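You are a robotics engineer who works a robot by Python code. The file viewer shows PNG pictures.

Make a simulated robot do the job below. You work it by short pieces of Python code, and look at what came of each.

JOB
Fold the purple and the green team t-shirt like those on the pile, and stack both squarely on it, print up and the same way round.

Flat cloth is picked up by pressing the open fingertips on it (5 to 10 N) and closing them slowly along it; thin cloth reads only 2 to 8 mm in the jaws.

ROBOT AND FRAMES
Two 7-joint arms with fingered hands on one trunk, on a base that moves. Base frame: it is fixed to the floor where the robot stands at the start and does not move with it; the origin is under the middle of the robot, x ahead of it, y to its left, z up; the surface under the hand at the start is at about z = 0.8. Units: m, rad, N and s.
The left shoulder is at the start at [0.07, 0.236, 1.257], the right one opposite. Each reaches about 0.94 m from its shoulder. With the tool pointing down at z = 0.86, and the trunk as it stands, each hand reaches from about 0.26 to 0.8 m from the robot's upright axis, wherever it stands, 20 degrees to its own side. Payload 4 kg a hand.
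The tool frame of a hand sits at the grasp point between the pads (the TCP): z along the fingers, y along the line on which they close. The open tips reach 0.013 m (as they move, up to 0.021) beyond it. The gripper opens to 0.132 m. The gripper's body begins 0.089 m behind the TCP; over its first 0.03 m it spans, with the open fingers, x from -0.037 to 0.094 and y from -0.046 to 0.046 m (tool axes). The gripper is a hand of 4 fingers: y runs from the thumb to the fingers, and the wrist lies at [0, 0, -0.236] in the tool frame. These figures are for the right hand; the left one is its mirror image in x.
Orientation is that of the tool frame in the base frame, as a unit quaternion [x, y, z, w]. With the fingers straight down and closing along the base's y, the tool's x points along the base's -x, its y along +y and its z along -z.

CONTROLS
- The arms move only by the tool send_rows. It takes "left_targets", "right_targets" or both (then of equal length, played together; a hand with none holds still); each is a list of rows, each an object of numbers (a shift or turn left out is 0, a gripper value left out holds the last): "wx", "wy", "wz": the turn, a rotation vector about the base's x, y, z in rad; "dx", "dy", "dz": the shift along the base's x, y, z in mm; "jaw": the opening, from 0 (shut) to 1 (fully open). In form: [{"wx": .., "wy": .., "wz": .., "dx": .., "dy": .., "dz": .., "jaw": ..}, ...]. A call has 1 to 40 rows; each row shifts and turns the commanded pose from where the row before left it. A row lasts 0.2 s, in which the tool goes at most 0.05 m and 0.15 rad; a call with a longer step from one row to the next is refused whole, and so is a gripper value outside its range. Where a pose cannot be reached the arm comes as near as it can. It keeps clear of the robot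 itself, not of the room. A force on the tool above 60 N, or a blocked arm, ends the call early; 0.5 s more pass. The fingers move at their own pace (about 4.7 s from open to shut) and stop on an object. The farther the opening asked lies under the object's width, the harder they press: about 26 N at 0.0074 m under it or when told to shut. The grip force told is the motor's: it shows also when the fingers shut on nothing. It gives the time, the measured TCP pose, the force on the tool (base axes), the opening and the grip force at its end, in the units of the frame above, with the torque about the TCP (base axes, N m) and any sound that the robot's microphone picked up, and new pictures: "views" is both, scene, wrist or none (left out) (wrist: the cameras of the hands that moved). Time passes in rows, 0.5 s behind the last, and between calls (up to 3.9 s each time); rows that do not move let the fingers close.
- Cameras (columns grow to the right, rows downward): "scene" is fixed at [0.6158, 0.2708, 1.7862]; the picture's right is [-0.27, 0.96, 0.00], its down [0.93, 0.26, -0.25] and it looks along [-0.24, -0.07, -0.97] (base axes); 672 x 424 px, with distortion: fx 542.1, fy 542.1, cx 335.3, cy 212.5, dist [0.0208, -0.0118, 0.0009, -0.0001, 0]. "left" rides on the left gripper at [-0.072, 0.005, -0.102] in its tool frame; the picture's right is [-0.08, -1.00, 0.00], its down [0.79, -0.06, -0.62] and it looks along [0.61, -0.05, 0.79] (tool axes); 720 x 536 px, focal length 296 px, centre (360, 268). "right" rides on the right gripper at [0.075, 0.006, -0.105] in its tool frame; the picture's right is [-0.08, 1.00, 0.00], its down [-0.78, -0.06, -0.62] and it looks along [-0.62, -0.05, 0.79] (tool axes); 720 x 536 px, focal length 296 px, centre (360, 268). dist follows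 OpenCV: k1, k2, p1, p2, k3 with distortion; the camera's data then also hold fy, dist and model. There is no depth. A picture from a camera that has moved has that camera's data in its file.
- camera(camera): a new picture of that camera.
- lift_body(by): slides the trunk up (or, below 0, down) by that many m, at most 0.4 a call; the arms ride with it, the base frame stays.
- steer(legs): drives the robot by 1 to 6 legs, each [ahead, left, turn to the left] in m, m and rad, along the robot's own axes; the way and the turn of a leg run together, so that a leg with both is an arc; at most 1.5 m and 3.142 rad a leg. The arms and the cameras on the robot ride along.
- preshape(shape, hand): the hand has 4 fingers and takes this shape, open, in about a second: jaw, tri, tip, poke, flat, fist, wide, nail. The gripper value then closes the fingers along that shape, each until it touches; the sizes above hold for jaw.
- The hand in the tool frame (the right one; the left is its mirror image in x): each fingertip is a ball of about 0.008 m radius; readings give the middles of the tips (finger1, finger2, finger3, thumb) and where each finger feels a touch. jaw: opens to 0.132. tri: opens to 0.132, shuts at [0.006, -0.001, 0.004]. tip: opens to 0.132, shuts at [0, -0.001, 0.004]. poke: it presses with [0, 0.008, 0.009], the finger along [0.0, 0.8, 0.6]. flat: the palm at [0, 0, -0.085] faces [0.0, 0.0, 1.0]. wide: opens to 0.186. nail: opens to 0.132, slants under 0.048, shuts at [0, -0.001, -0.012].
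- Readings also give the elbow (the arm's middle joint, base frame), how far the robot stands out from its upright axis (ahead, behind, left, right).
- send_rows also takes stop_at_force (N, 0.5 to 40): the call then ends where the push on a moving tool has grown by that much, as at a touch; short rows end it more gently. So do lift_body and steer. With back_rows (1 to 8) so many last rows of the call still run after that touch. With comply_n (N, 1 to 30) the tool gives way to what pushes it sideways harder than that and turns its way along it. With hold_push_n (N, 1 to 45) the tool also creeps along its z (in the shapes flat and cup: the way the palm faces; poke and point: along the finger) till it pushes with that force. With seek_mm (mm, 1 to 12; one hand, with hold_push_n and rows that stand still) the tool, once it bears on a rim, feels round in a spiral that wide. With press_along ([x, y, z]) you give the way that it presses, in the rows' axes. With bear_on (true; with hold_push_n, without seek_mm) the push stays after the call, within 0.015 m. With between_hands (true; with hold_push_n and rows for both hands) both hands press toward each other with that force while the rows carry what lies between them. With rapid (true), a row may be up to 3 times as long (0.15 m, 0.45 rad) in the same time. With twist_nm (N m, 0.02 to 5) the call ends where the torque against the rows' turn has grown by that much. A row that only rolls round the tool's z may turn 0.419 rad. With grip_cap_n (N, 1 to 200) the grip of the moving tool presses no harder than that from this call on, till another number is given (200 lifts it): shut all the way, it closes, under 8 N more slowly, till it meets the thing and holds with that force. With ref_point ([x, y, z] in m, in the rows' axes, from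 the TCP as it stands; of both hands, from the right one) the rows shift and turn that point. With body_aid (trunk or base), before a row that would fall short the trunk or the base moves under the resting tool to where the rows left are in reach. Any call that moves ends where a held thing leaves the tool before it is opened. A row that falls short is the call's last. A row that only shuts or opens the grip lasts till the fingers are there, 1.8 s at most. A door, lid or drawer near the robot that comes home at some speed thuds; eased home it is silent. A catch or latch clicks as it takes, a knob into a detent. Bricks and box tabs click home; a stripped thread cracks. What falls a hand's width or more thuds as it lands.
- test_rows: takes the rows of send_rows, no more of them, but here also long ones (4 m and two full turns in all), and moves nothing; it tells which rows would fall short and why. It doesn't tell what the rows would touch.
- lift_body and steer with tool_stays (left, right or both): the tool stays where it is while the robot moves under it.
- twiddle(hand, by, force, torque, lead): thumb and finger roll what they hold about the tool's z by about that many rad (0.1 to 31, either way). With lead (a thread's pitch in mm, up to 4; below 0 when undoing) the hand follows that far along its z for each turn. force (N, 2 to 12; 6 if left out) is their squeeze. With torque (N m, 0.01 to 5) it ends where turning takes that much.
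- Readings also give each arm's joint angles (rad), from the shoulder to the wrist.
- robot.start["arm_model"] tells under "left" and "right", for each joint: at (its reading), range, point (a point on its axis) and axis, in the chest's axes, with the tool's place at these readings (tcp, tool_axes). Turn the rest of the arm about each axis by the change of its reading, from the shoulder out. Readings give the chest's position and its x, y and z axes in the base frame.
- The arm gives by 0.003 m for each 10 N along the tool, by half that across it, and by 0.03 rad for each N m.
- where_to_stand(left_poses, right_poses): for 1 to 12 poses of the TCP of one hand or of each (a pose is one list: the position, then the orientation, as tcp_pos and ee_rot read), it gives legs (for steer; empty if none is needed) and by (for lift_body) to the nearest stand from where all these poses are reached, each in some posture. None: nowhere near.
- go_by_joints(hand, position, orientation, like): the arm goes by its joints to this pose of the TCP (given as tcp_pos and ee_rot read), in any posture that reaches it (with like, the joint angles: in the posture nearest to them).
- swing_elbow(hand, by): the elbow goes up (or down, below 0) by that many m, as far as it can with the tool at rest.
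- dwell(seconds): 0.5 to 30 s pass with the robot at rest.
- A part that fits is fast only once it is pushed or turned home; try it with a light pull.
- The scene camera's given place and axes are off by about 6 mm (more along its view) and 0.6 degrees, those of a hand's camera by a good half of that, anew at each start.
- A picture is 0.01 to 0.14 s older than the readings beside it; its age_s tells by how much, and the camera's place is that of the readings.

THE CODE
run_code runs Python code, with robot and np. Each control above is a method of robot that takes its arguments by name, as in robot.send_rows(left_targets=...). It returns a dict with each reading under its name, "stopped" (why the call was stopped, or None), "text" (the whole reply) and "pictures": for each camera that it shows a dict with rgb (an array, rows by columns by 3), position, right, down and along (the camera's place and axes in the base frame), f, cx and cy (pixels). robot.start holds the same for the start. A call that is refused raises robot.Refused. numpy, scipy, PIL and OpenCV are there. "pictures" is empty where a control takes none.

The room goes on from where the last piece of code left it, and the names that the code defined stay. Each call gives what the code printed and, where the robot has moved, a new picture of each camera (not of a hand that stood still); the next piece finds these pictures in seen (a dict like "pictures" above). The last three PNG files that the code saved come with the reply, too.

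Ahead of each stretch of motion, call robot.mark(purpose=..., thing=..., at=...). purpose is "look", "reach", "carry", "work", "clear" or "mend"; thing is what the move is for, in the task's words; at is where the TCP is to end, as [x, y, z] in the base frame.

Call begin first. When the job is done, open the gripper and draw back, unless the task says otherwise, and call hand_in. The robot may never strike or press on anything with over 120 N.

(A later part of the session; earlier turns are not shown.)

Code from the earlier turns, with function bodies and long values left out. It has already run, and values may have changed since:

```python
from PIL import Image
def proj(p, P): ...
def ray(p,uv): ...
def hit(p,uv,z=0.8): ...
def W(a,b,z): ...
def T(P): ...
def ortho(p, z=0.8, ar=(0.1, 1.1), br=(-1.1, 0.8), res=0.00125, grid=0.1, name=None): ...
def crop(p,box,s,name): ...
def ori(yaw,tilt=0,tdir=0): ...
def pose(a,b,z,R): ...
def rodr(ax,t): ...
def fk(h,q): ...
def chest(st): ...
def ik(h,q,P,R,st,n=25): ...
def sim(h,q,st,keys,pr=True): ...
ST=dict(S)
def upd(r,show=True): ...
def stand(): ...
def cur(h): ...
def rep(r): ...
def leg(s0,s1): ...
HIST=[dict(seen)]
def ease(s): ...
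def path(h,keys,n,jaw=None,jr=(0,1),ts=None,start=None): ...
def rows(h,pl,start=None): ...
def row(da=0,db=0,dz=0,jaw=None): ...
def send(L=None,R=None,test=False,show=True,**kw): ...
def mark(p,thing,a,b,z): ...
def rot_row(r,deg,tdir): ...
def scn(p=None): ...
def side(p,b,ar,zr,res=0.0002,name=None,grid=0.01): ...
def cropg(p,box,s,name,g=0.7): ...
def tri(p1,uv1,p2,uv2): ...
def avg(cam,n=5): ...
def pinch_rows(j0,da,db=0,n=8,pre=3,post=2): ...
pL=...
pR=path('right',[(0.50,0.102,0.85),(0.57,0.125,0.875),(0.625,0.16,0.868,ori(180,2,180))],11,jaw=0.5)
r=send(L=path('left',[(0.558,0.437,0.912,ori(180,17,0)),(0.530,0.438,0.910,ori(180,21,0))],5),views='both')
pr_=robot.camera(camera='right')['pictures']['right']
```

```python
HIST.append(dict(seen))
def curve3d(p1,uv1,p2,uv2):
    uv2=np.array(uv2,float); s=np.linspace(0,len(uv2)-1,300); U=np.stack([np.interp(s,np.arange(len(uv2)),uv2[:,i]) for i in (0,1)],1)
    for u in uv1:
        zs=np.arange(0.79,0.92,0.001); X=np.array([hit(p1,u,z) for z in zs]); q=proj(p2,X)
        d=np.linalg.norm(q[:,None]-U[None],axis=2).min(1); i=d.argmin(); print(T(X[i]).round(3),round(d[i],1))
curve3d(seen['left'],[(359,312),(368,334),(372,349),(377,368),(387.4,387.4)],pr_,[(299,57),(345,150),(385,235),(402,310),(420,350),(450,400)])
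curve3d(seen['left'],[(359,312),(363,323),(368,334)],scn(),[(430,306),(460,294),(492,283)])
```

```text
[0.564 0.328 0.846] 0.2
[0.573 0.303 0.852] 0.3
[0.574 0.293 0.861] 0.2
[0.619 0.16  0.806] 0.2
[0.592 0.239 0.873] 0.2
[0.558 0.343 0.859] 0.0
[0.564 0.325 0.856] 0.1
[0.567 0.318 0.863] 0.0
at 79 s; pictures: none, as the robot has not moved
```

```python
mark('work','purple t-shirt, far side fold',0.538,0.115,0.83)
p1=path('right',[(0.60,0.23,0.882,ori(180,6,180)),(0.575,0.278,0.866,ori(180,10,180)),(0.570,0.282,0.832),(0.545,0.275,0.826)],12)
send(R=p1,test=True)
r=send(R=p1,views='wrist')
cropg(r['pictures']['right'],(160,60,560,420),2,'c0.png')
r=send(R=path('right',[(0.540,0.20,0.828)],6),views='both')
cropg(robot.camera(camera='left')['pictures']['left'],(280,280,480,470),5,'c1.png')
```

```text
TEST right hand would fall short: row 9 (row 9: joint 2 at its end (1 is at the shoulder); short by 0.009 m and 0.0 rad; another posture of the arm reaches the last pose; with body_aid the robot looks for a place from which the rows are in reach)
right fingertips at the last pose, as now bent (base frame): [[0.416, 0.379, 0.828], [0.41, 0.401, 0.828], [0.404, 0.423, 0.828], [0.49, 0.424, 0.815]]
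t 81.3 stopped: None stand [0.072 0.069 7.92  0.   ]
  left [0.5314 0.4369 0.9096] yaw -180 z [ 0.36 -0.01 -0.93] F [-0.7  0.4  0.1] w 0.0 g 15.1 q [ 1.78  1.15 -2.    2.16 -1.07 -0.33 -0.78] elb [0.23 0.64 1.28]
  right [0.573  0.2794 0.8514] yaw -180 z [-0.17  0.   -0.98] F [-0.2  0.1  0.4] w 0.0656 g 0.0 q [ 1.62 -0.4  -2.2   0.8  -1.13  0.64 -0.15] elb [0.46 0.05 1.25]
t 83.1 stopped: None stand [ 0.072  0.069  7.92  -0.   ]
  left [0.5313 0.4368 0.9097] yaw -180 z [ 0.36 -0.01 -0.93] F [-0.5  0.2 -0.2] w 0.0 g 15.0 q [ 1.78  1.15 -2.    2.16 -1.06 -0.33 -0.78] elb [0.23 0.64 1.28]
  right [0.5399 0.1997 0.8283] yaw -180 z [-0.17  0.   -0.99] F [0.3 0.1 0.8] w 0.0656 g 0.1 q [ 1.62 -0.08 -2.06  1.31 -1.1   0.34 -0.02] elb [ 0.5  -0.05  1.26]
at 83 s; pictures: scene, right, c0.png, c1.png
```

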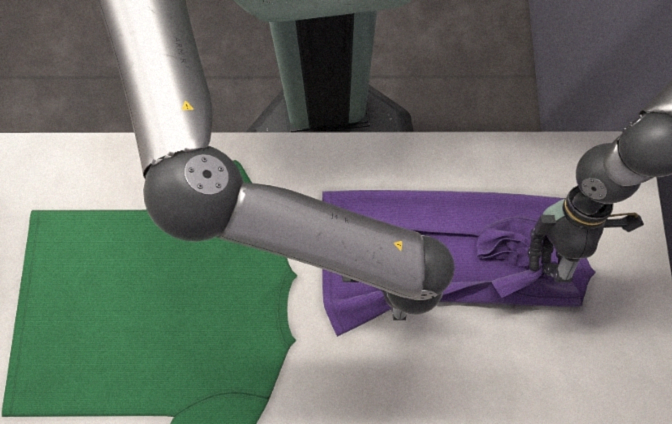

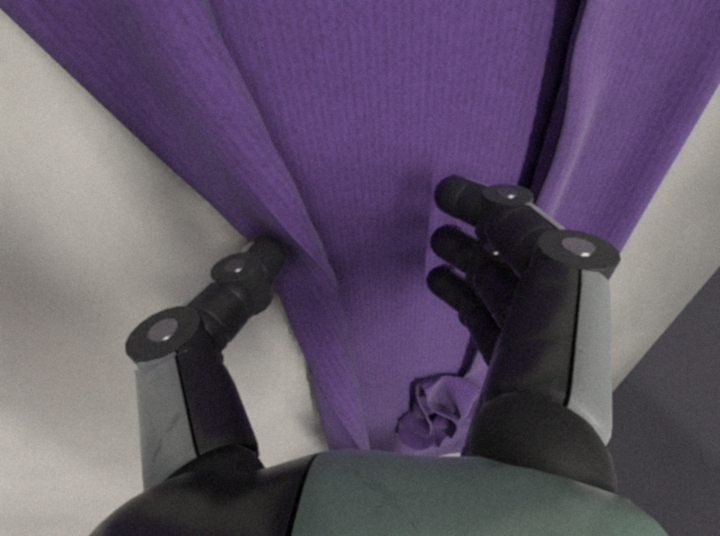

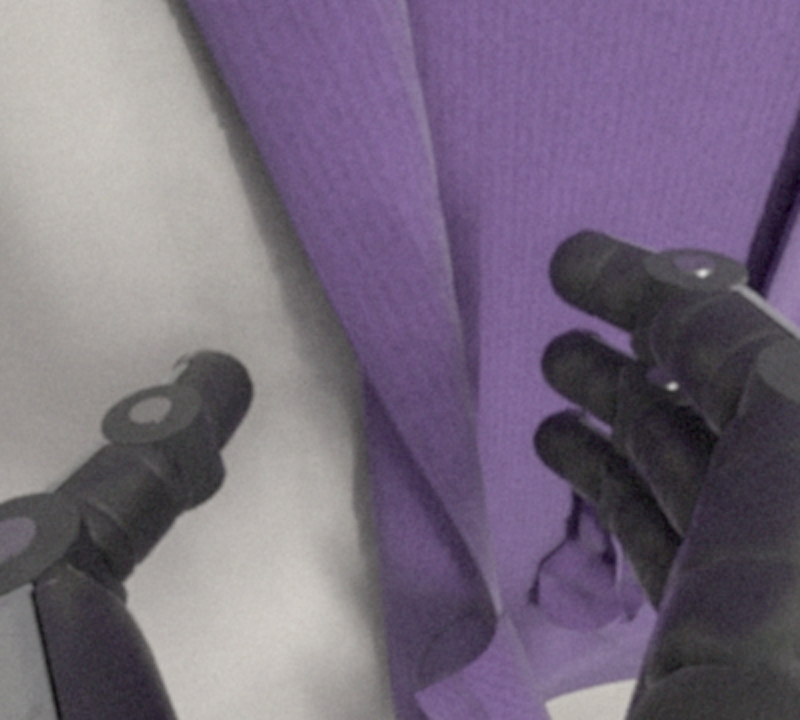

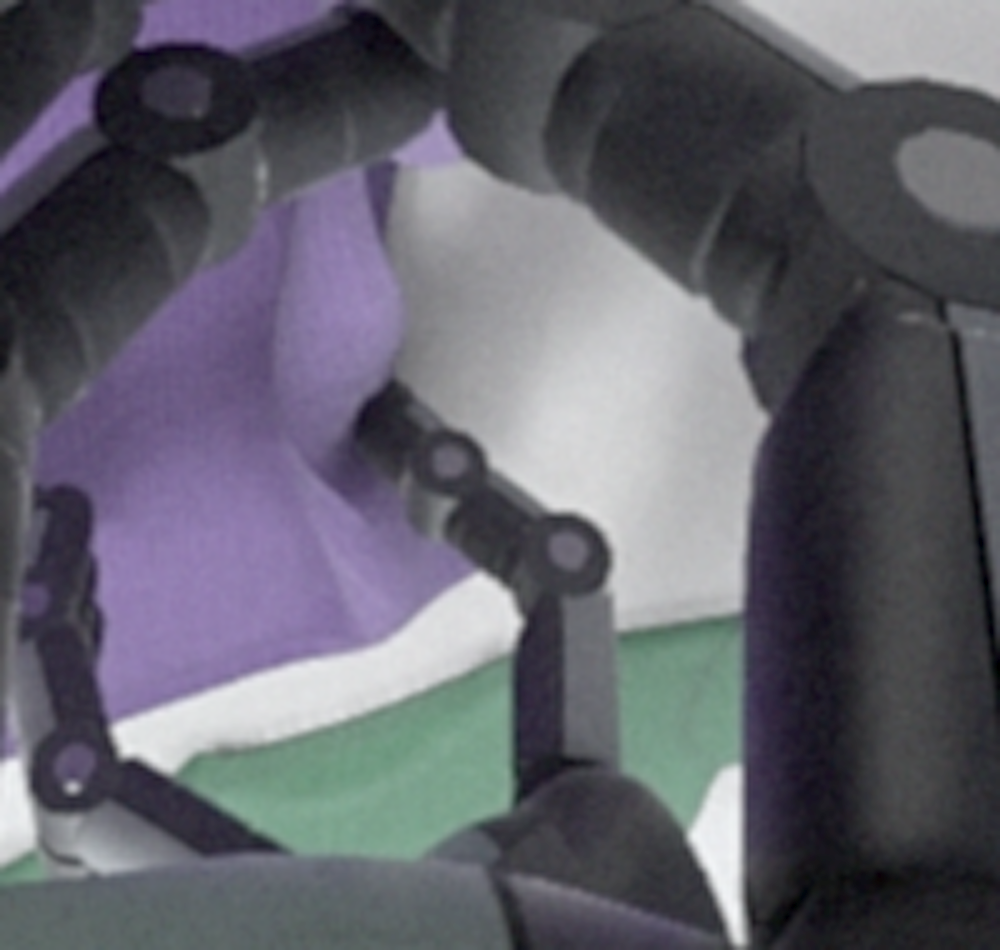

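```python
HIST.append(dict(seen))
def ok(L=None,R=None):
    a={}
    if L is not None: a['left_targets']=L if isinstance(L[0],dict) else rows('left',L)
    if R is not None: a['right_targets']=R if isinstance(R[0],dict) else rows('right',R)
    t=robot.test_rows(**a)['text']
    if not t.startswith('every row'): print('TEST',t[:500]); return False
    return True
def go(L=None,R=None,**kw):
    if not ok(L,R): raise RuntimeError('out of reach')
    r=send(L,R,**kw)
    if r['stopped'] and 'stop_at_force' not in kw: raise RuntimeError(r['stopped'])
    return r
for tl,bb in [(5,0.30),(3,0.30),(3,0.29),(0,0.30)]:
    p1=path('right',[(0.562,0.222,0.830,ori(180,7,180)),(0.558,bb-0.02,0.823,ori(180,tl,180)),(0.545,bb,0.821),(0.530,bb,0.822)],9)
    print(tl,bb,ok(R=p1))
ortho(scn(),z=0.802,ar=(0.3,0.8),br=(0.0,0.65),res=0.0005,grid=0.05,name='c2.png')
```

```text
5 0.3 True
3 0.3 True
3 0.29 True
0 0.3 True
at 83 s; pictures: scene, c2.png
```

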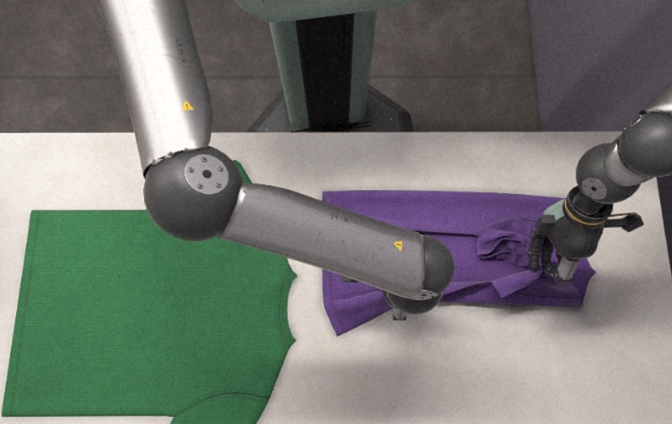

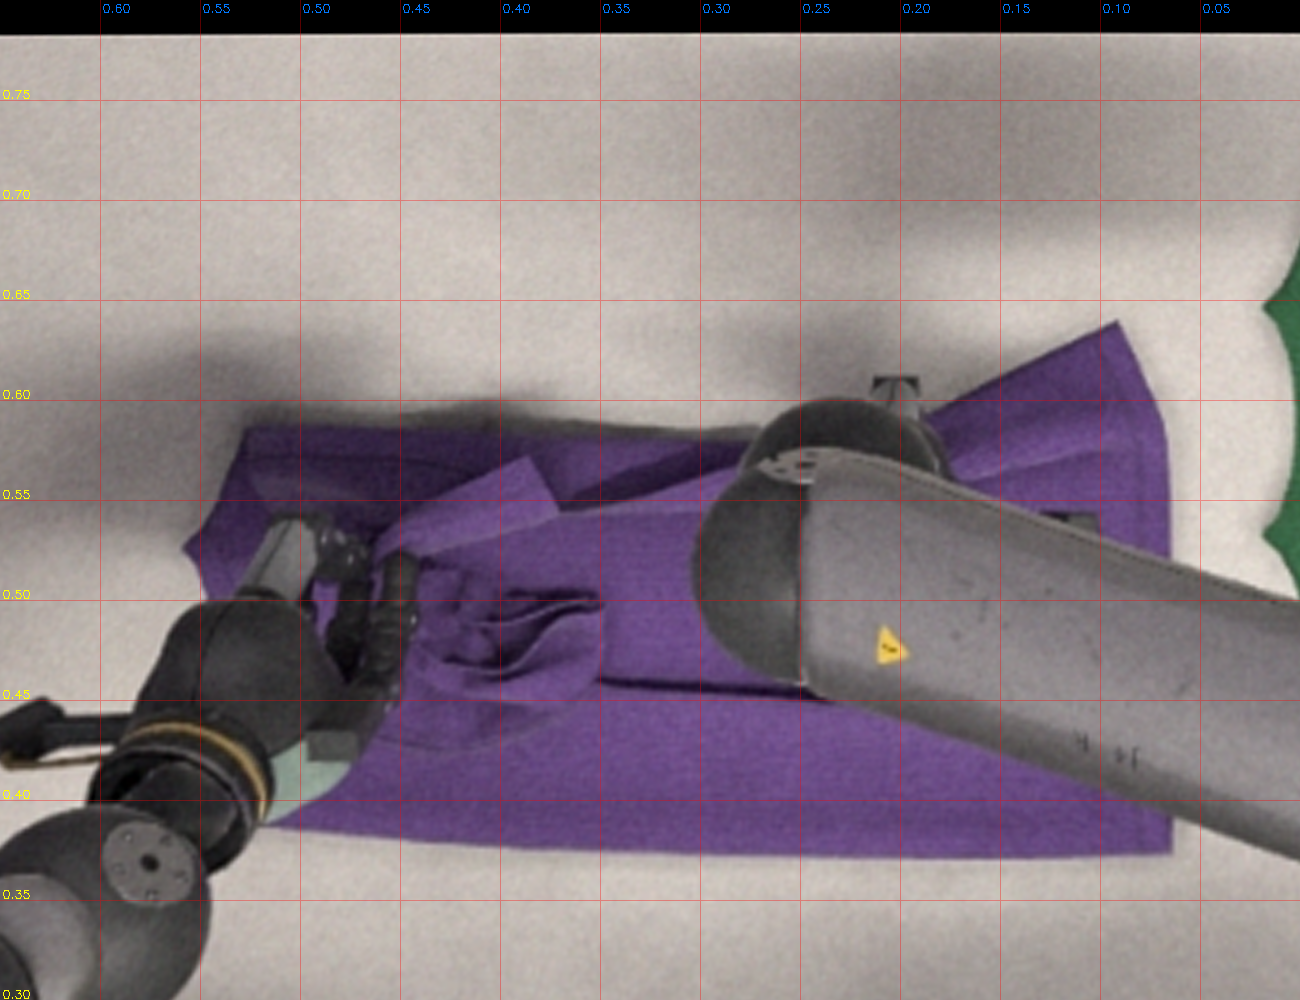

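```python
mark('mend','purple t-shirt, far side edge',0.527,0.31,0.84)
p1=path('right',[(0.558,0.222,0.836,ori(180,8,180)),(0.556,0.295,0.840,ori(180,5,180)),(0.543,0.314,0.840),(0.526,0.312,0.839)],10)
r=go(R=p1,views='wrist')
cropg(r['pictures']['right'],(160,60,560,420),2,'c0.png')
r=go(R=path('right',[(0.525,0.262,0.830,ori(180,8,180))],4),views='both')
cropg(robot.camera(camera='left')['pictures']['left'],(260,220,480,440),4,'c1.png')
```

```text
TEST right hand would fall short: row 8 (row 8: joint 2 at its end (1 is at the shoulder); short by 0.012 m and 0.0 rad; another posture of the arm reaches the last pose; with body_aid the robot looks for a place from which the rows are in reach)
right fingertips at the last pose, as now bent (base frame): [[0.387, 0.409, 0.838], [0.381, 0.431, 0.838], [0.376, 0.454, 0.838], [0.462, 0.454, 0.831]]
Traceback (most recent call last):
  File "code41", line 4, in <module>
    r=go(R=p1,views='wrist')
  File "code40", line 11, in go
    if not ok(L,R): raise RuntimeError('out of reach')
                    ^^^^^^^^^^^^^^^^^^^^^^^^^^^^^^^^^^
RuntimeError: out of reach
at 83 s; pictures: scene
```

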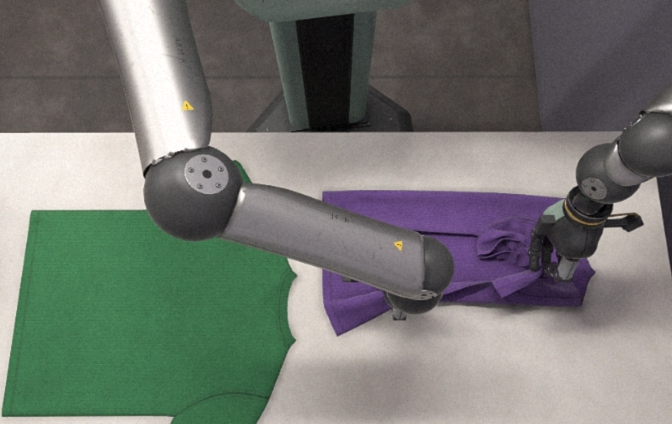

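```python
p1=path('right',[(0.558,0.222,0.836,ori(180,8,175)),(0.556,0.295,0.840,ori(180,7,135)),(0.543,0.314,0.840,ori(180,8,125)),(0.526,0.312,0.839)],10)
r=go(R=p1,views='wrist')
cropg(r['pictures']['right'],(160,60,560,420),2,'c0.png')
r=go(R=path('right',[(0.525,0.262,0.830,ori(180,8,180))],4),views='both')
cropg(robot.camera(camera='left')['pictures']['left'],(260,220,480,440),4,'c1.png')
```

```text
t 85.5 stopped: None stand [ 0.072  0.069  7.92  -0.   ]
  left [0.5313 0.4368 0.9098] yaw -180 z [ 0.36 -0.01 -0.93] F [-0.4  0.3  0.1] w 0.0 g 14.7 q [ 1.78  1.15 -2.    2.16 -1.07 -0.33 -0.78] elb [0.23 0.64 1.28]
  right [0.5252 0.3114 0.8386] yaw -180 z [-0.08  0.12 -0.99] F [ 0.  -0.2  0. ] w 0.0656 g 0.0 q [ 1.59 -0.28 -2.    1.13 -1.06  0.28  0.04] elb [0.48 0.01 1.25]
t 86.8 stopped: None stand [0.072 0.069 7.92  0.   ]
  left [0.5313 0.4372 0.9096] yaw -180 z [ 0.36 -0.01 -0.93] F [-0.4  0.3  0. ] w 0.0 g 14.7 q [ 1.78  1.15 -2.    2.16 -1.07 -0.33 -0.78] elb [0.23 0.64 1.28]
  right [0.5255 0.262  0.8307] yaw -180 z [-0.13 -0.   -0.99] F [-0.   0.3  0.4] w 0.0656 g 0.1 q [ 1.6  -0.26 -2.04  1.14 -1.14  0.35  0.  ] elb [0.48 0.   1.25]
at 87 s; pictures: scene, right, c0.png, c1.png
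```

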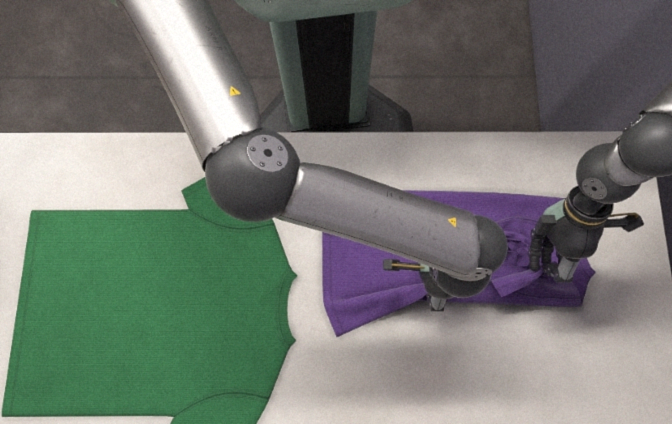

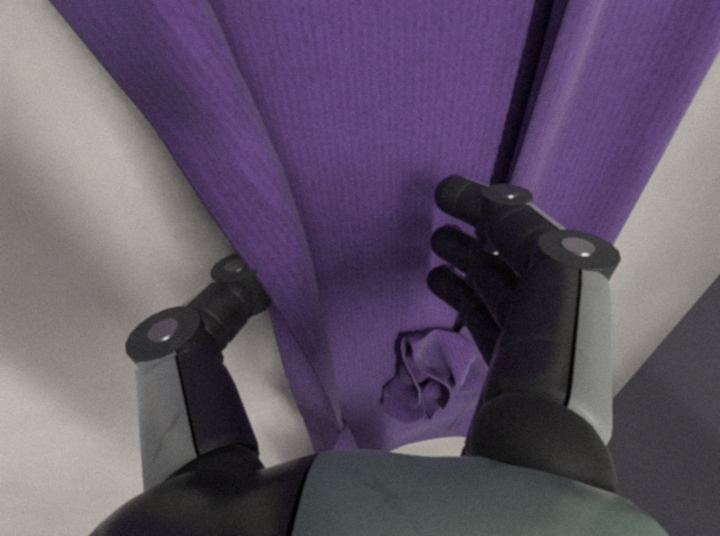

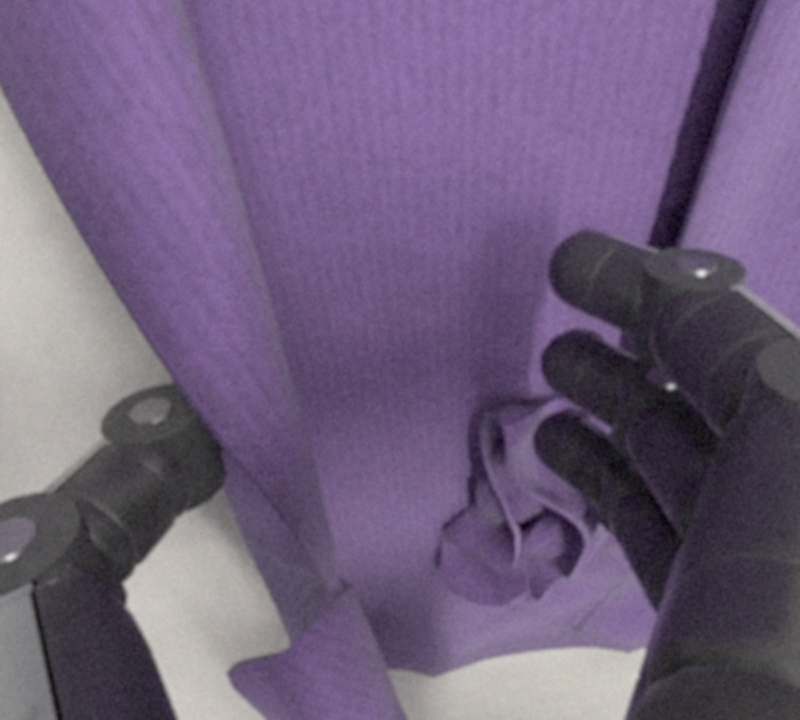

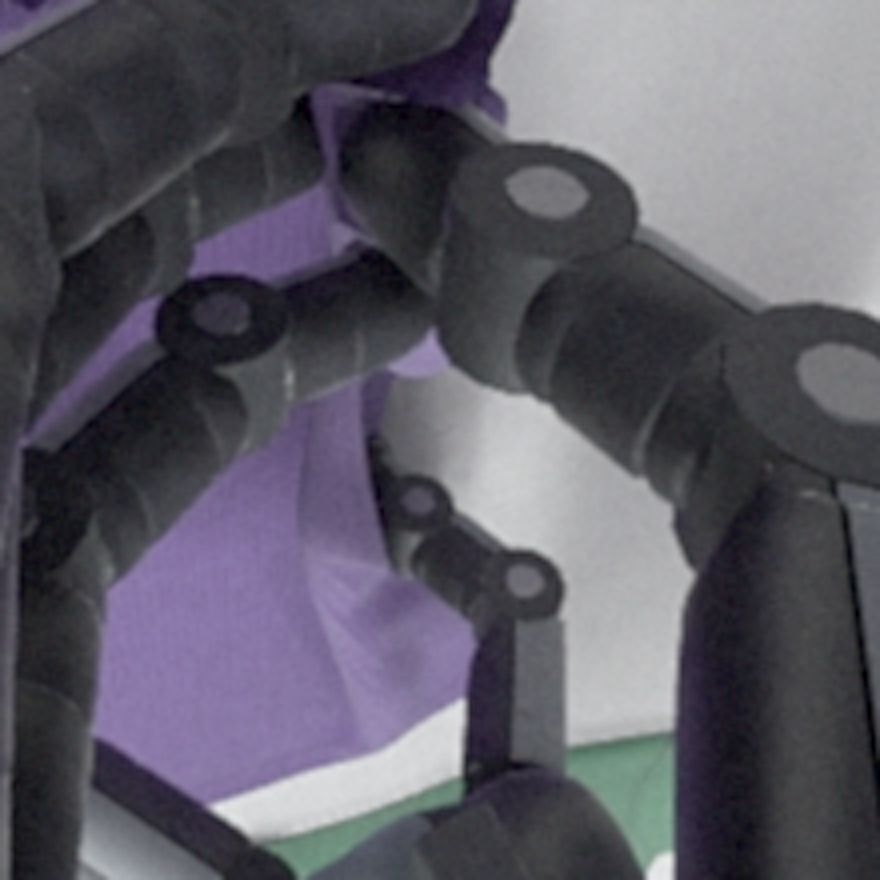

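```python
HIST.append(dict(seen))
mark('work','purple t-shirt, far side fold',0.53,0.11,0.83)
r=go(R=path('right',[(0.528,0.19,0.829,ori(180,12,215)),(0.530,0.115,0.830,ori(180,13,215))],12),views='both')
cropg(robot.camera(camera='left')['pictures']['left'],(260,220,480,440),4,'c1.png')
ortho(scn(r['pictures']['scene']),z=0.802,ar=(0.3,0.8),br=(0.0,0.65),res=0.0005,grid=0.05,name='c2.png')
```

```text
t 89.7 stopped: None stand [7.20e-02 6.90e-02 7.92e+00 1.00e-03]
  left [0.5314 0.4372 0.9095] yaw -180 z [ 0.36 -0.01 -0.93] F [-0.4  0.3 -0.2] w 0.0 g 14.7 q [ 1.78  1.15 -2.    2.15 -1.06 -0.33 -0.78] elb [0.23 0.64 1.28]
  right [0.5296 0.1147 0.8296] yaw 179 z [-0.19 -0.13 -0.97] F [0.  0.5 0.7] w 0.0656 g 0.1 q [ 1.65  0.04 -2.09  1.47 -1.2   0.31 -0.02] elb [ 0.51 -0.09  1.27]
at 90 s; pictures: scene, right, c1.png, c2.png
```

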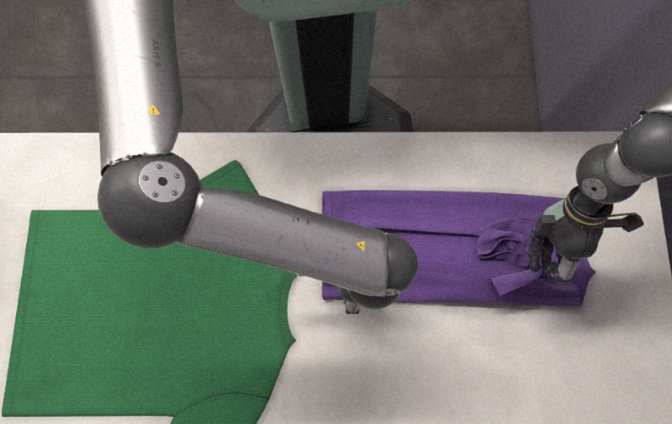

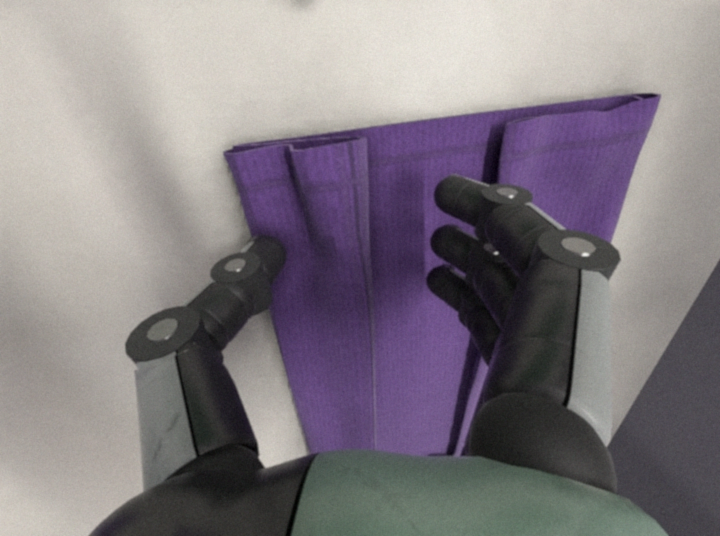

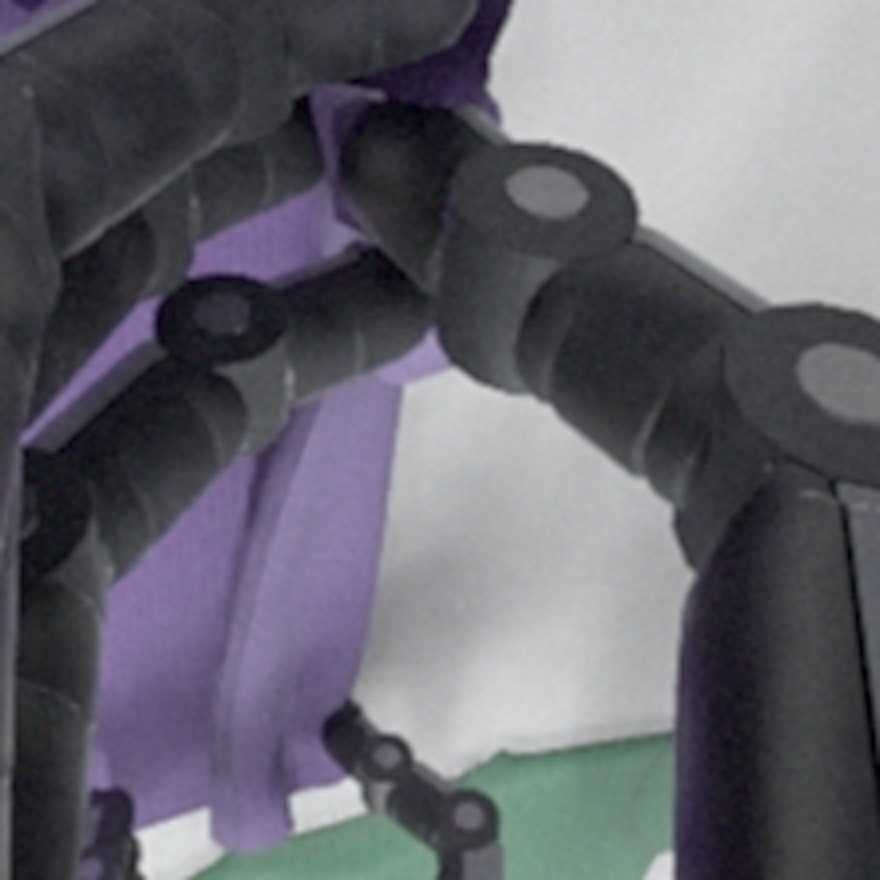

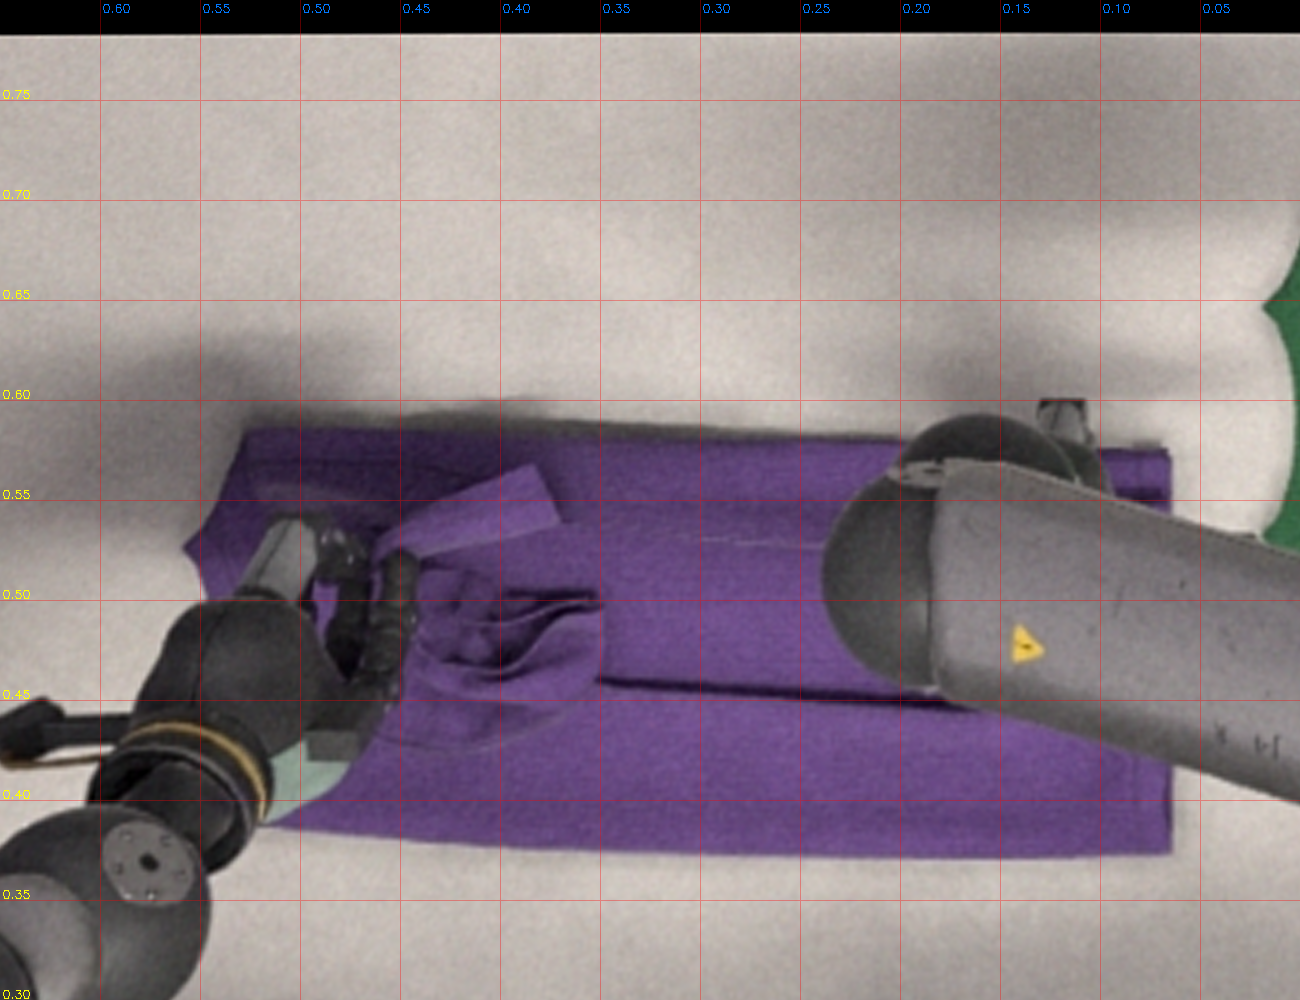

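```python
HIST.append(dict(seen))
mark('work','purple t-shirt, far side fold',0.465,0.437,0.84)
pL=path('left',[(0.497,0.437,0.886,ori(180,27,0)),(0.474,0.437,0.860,ori(180,32,0)),(0.465,0.437,0.840,ori(180,34,0))],8)
pR=path('right',[(0.520,0.112,0.832,ori(180,7,200)),(0.513,0.110,0.827,ori(180,4,180)),(0.513,0.110,0.8195,ori(180,4,180))],8)
r=go(L=pL,R=pR,views='wrist')
cropg(r['pictures']['left'],(160,60,560,420),2,'c0.png')
r=go(L=path('left',[(0.458,0.437,0.846,ori(180,20,0))],7,jaw=0.33),views='both')
ortho(scn(r['pictures']['scene']),z=0.802,ar=(0.3,0.8),br=(0.0,0.65),res=0.0005,grid=0.05,name='c2.png')
```

```text
t 91.8 stopped: None stand [7.20e-02 6.90e-02 7.92e+00 1.00e-03]
  left [0.4646 0.4371 0.8407] yaw 180 z [ 0.56  0.01 -0.83] F [-0.3  0.4 -0.1] w 0.0 g 14.7 q [ 1.47  1.42 -2.15  2.33 -0.41 -0.75 -1.3 ] elb [0.14 0.66 1.23]
  right [0.5129 0.1106 0.8205] yaw 180 z [-0.07  0.   -1.  ] F [ 0.7 -0.3  3.3] w 0.0656 g 0.0 q [ 1.65  0.18 -2.08  1.73 -1.06  0.07  0.1 ] elb [ 0.52 -0.14  1.27]
t 93.6 stopped: None stand [7.20e-02 6.90e-02 7.92e+00 1.00e-03]
  left [0.4586 0.4373 0.8466] yaw 180 z [ 0.34  0.   -0.94] F [-0.5  0.1 -0.1] w 0.0428 g 0.1 q [ 1.61  1.28 -2.05  2.27 -0.93 -0.52 -0.88] elb [0.19 0.65 1.25]
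  right [0.5128 0.1107 0.8203] yaw 180 z [-0.07  0.   -1.  ] F [ 0.2 -0.3  2.3] w 0.0656 g 0.0 q [ 1.65  0.18 -2.08  1.74 -1.06  0.07  0.1 ] elb [ 0.52 -0.14  1.27]
at 94 s; pictures: scene, right, left, c0.png, c2.png
```

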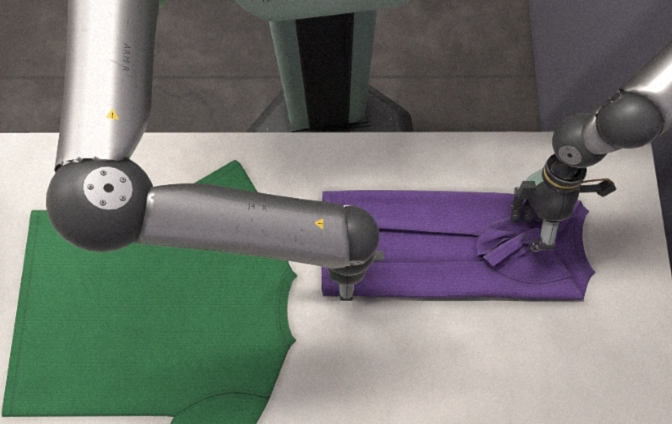

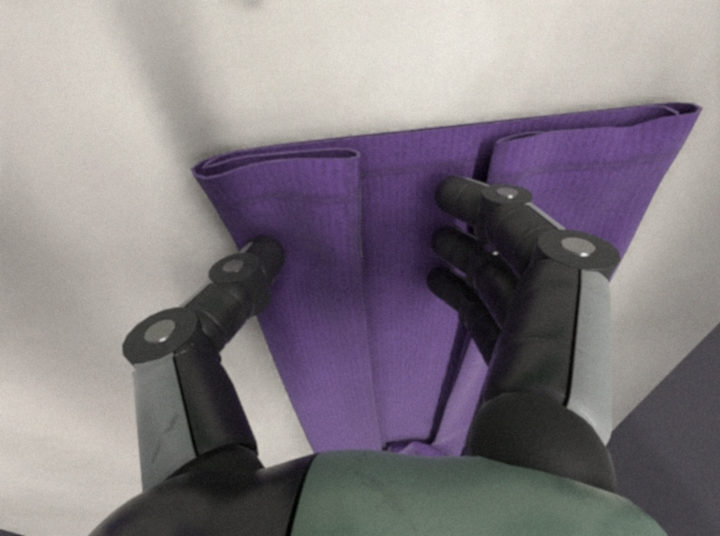

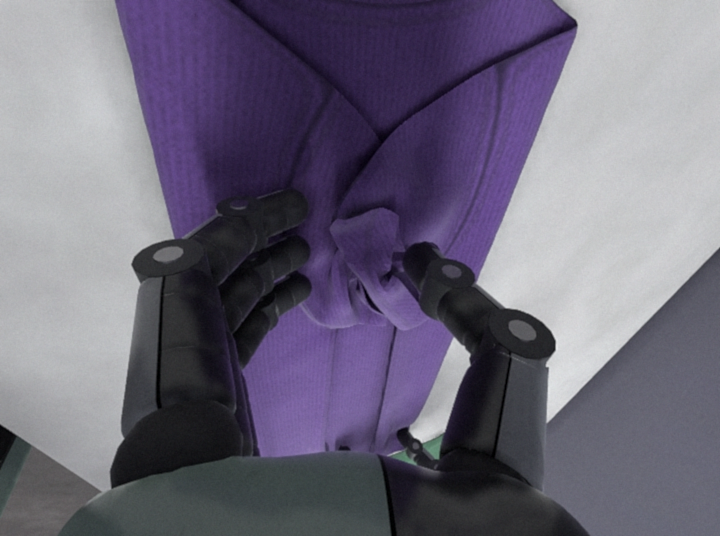

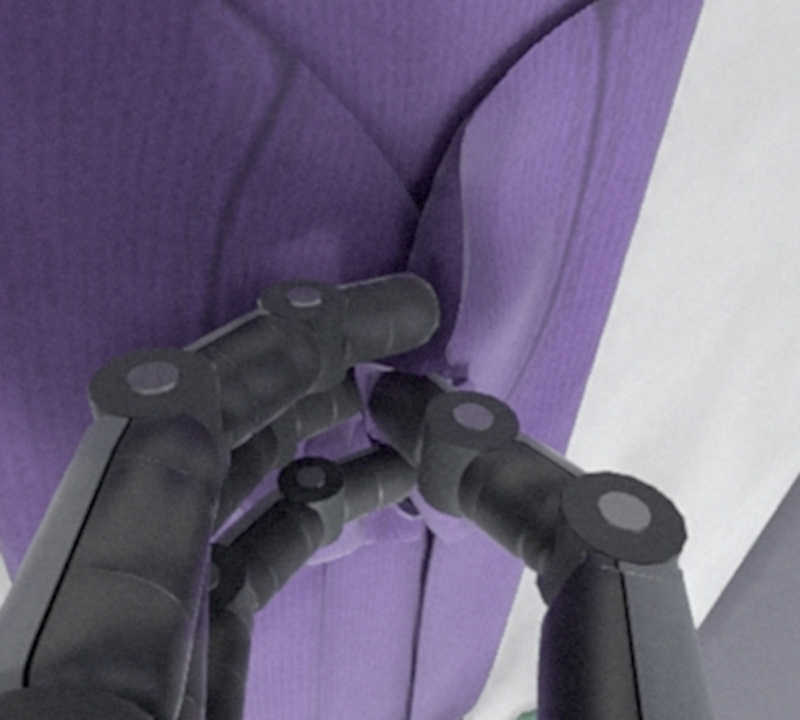

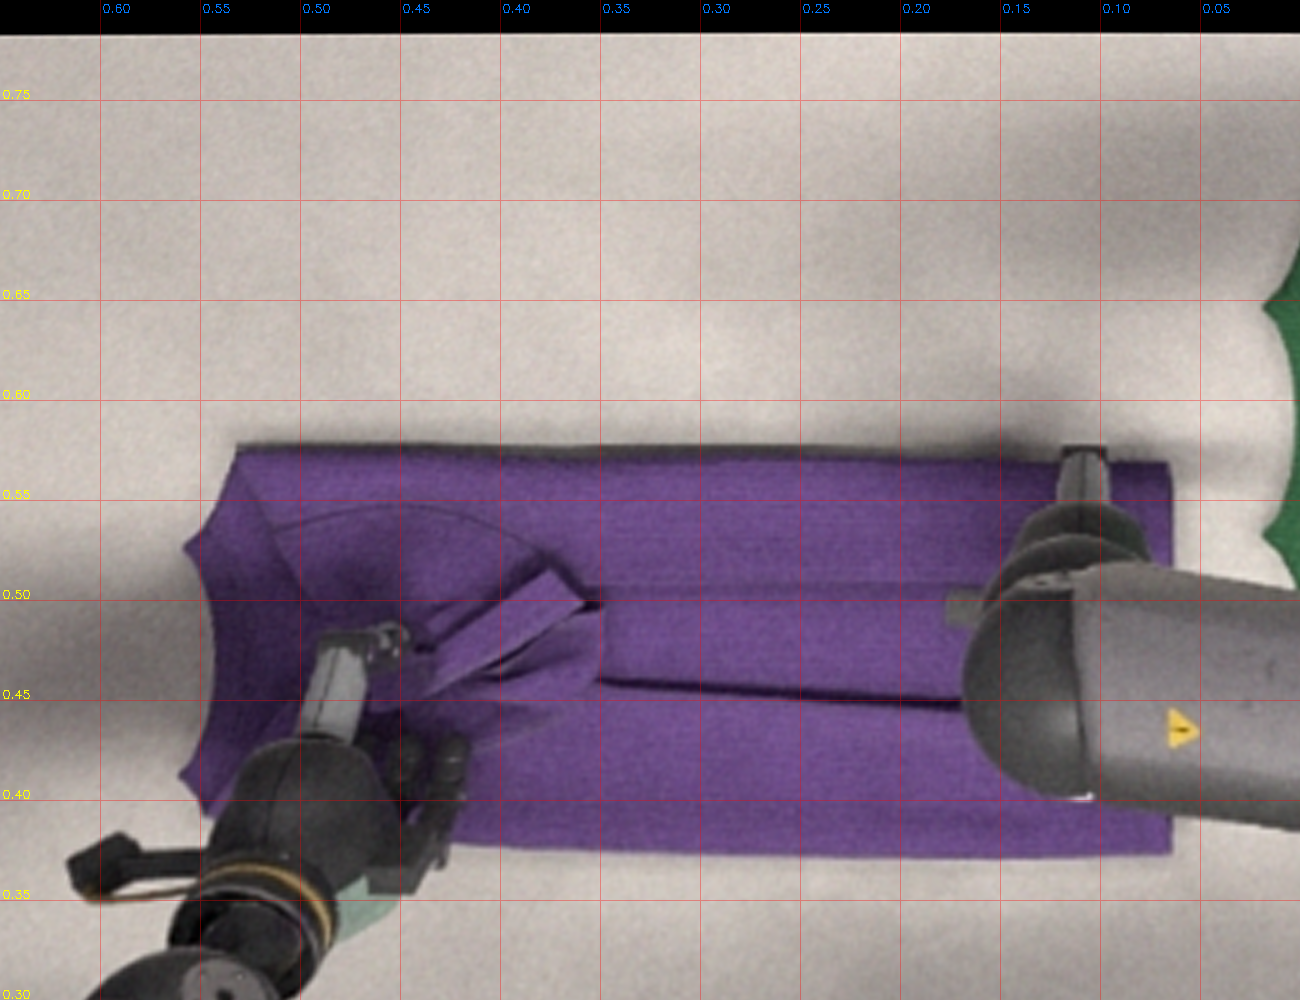

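```python
HIST.append(dict(seen))
mark('work','purple t-shirt, smoothing the far cuff',0.407,0.41,0.826)
r=go(L=path('left',[(0.468,0.430,0.837,ori(180,0,180)),(0.44,0.420,0.837,ori(182,7,180)),(0.409,0.410,0.835,ori(184,8,180)),(0.407,0.410,0.826)],12),views='both')
ortho(scn(r['pictures']['scene']),z=0.802,ar=(0.3,0.8),br=(0.0,0.65),res=0.0005,grid=0.05,name='c2.png')
```

```text
t 96.3 stopped: None stand [7.20e-02 6.90e-02 7.92e+00 1.00e-03]
  left [0.4072 0.4096 0.8262] yaw -176 z [-0.14 -0.   -0.99] F [-0.1  0.1  1.8] w 0.043 g 0.0 q [ 1.62  0.97 -2.06  2.08 -1.25 -0.07 -0.57] elb [0.29 0.61 1.25]
  right [0.5127 0.1106 0.8204] yaw 180 z [-0.07 -0.   -1.  ] F [ 0.6 -0.2  2.5] w 0.0656 g 0.0 q [ 1.66  0.18 -2.08  1.74 -1.07  0.07  0.11] elb [ 0.52 -0.14  1.27]
at 96 s; pictures: scene, left, c2.png
```

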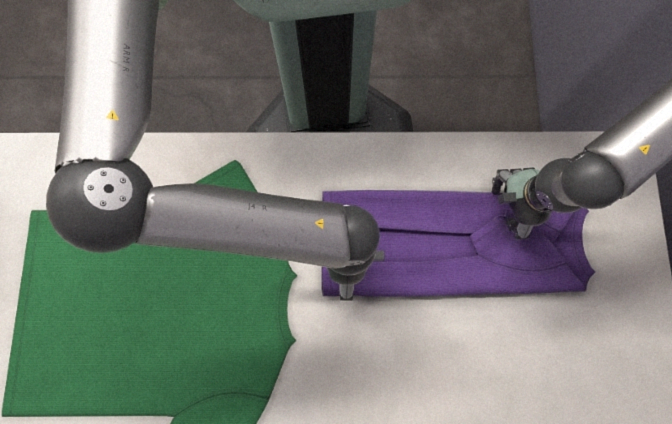

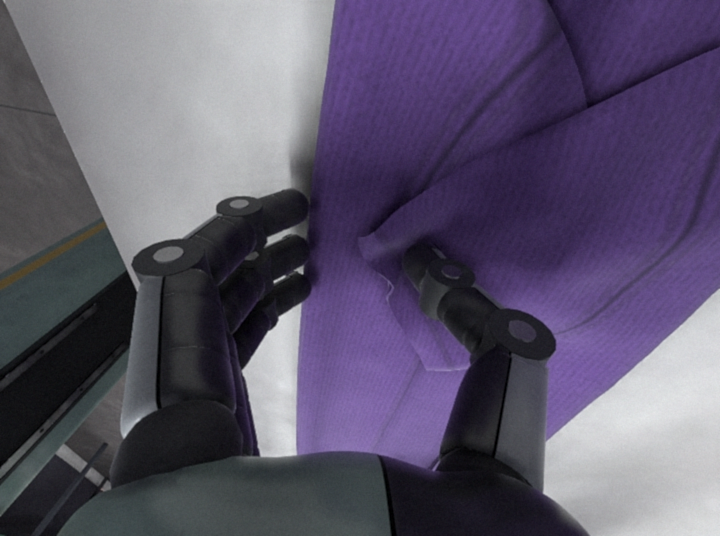

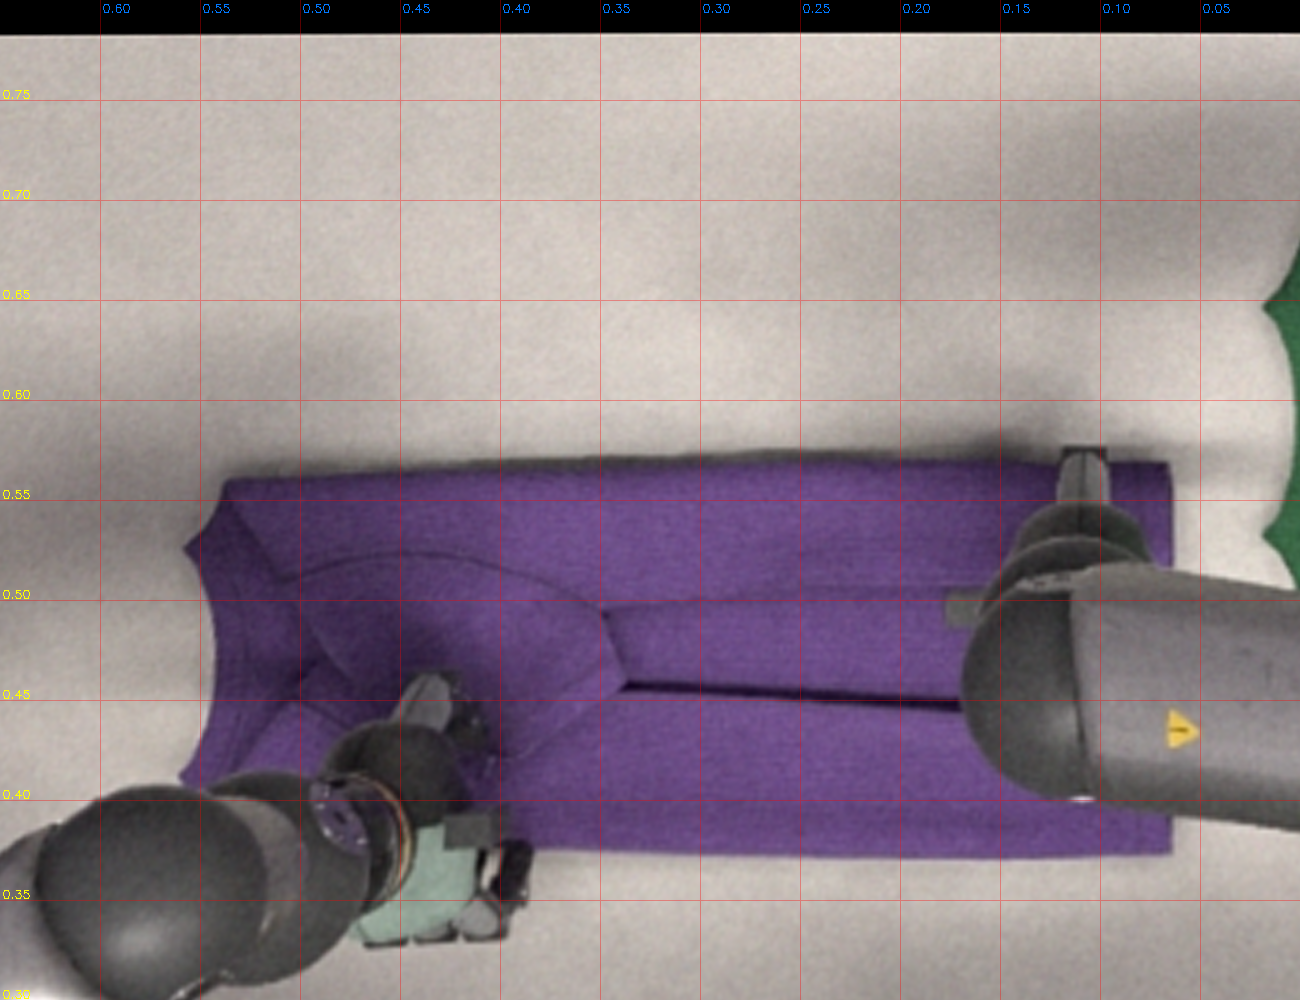

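```python
HIST.append(dict(seen))
mark('reach','purple t-shirt, hem',0.480,0.098,0.816)
pL=path('left',[(0.412,0.405,0.856,ori(183,5,190)),(0.455,0.35,0.862,ori(175,9,260)),(0.472,0.3295,0.845,ori(171.3,12,270)),(0.472,0.3295,0.827)],16,jaw=1.0,jr=(0.12,1))
pR=path('right',[(0.511,0.109,0.848,ori(172,3,172)),(0.483,0.099,0.846,ori(98,3,98)),(0.480,0.098,0.821,ori(90,3,90))],16,jaw=0.29,jr=(0.2,1))
r=go(L=pL,R=pR,grip_cap_n=15,show=False)
r=send(L=[row()]*4,R=[row()]*4,hold_push_n=4,views='both')
ortho(scn(r['pictures']['scene']),z=0.802,ar=(0.3,0.7),br=(0.0,0.65),res=0.0005,grid=0.05,name='c2.png')
```

```text
t 101.2 stopped: None stand [ 0.072  0.069  7.92  -0.   ]
  left [0.4715 0.329  0.8236] yaw 172 z [-0.   -0.21 -0.98] F [-0.7  0.2  1.2] w 0.1306 g 0.1 q [ 1.57  0.9  -1.99  2.01 -1.02 -0.06 -0.8 ] elb [0.31 0.6  1.24]
  right [0.4802 0.0983 0.8166] yaw 90 z [-0.    0.05 -1.  ] F [ 0.6 -1.   3.8] w 0.0388 g 0.0 q [ 1.51  0.3  -1.91  1.91 -1.2  -0.18  1.72] elb [ 0.52 -0.18  1.22]
at 101 s; pictures: scene, right, left, c2.png
```

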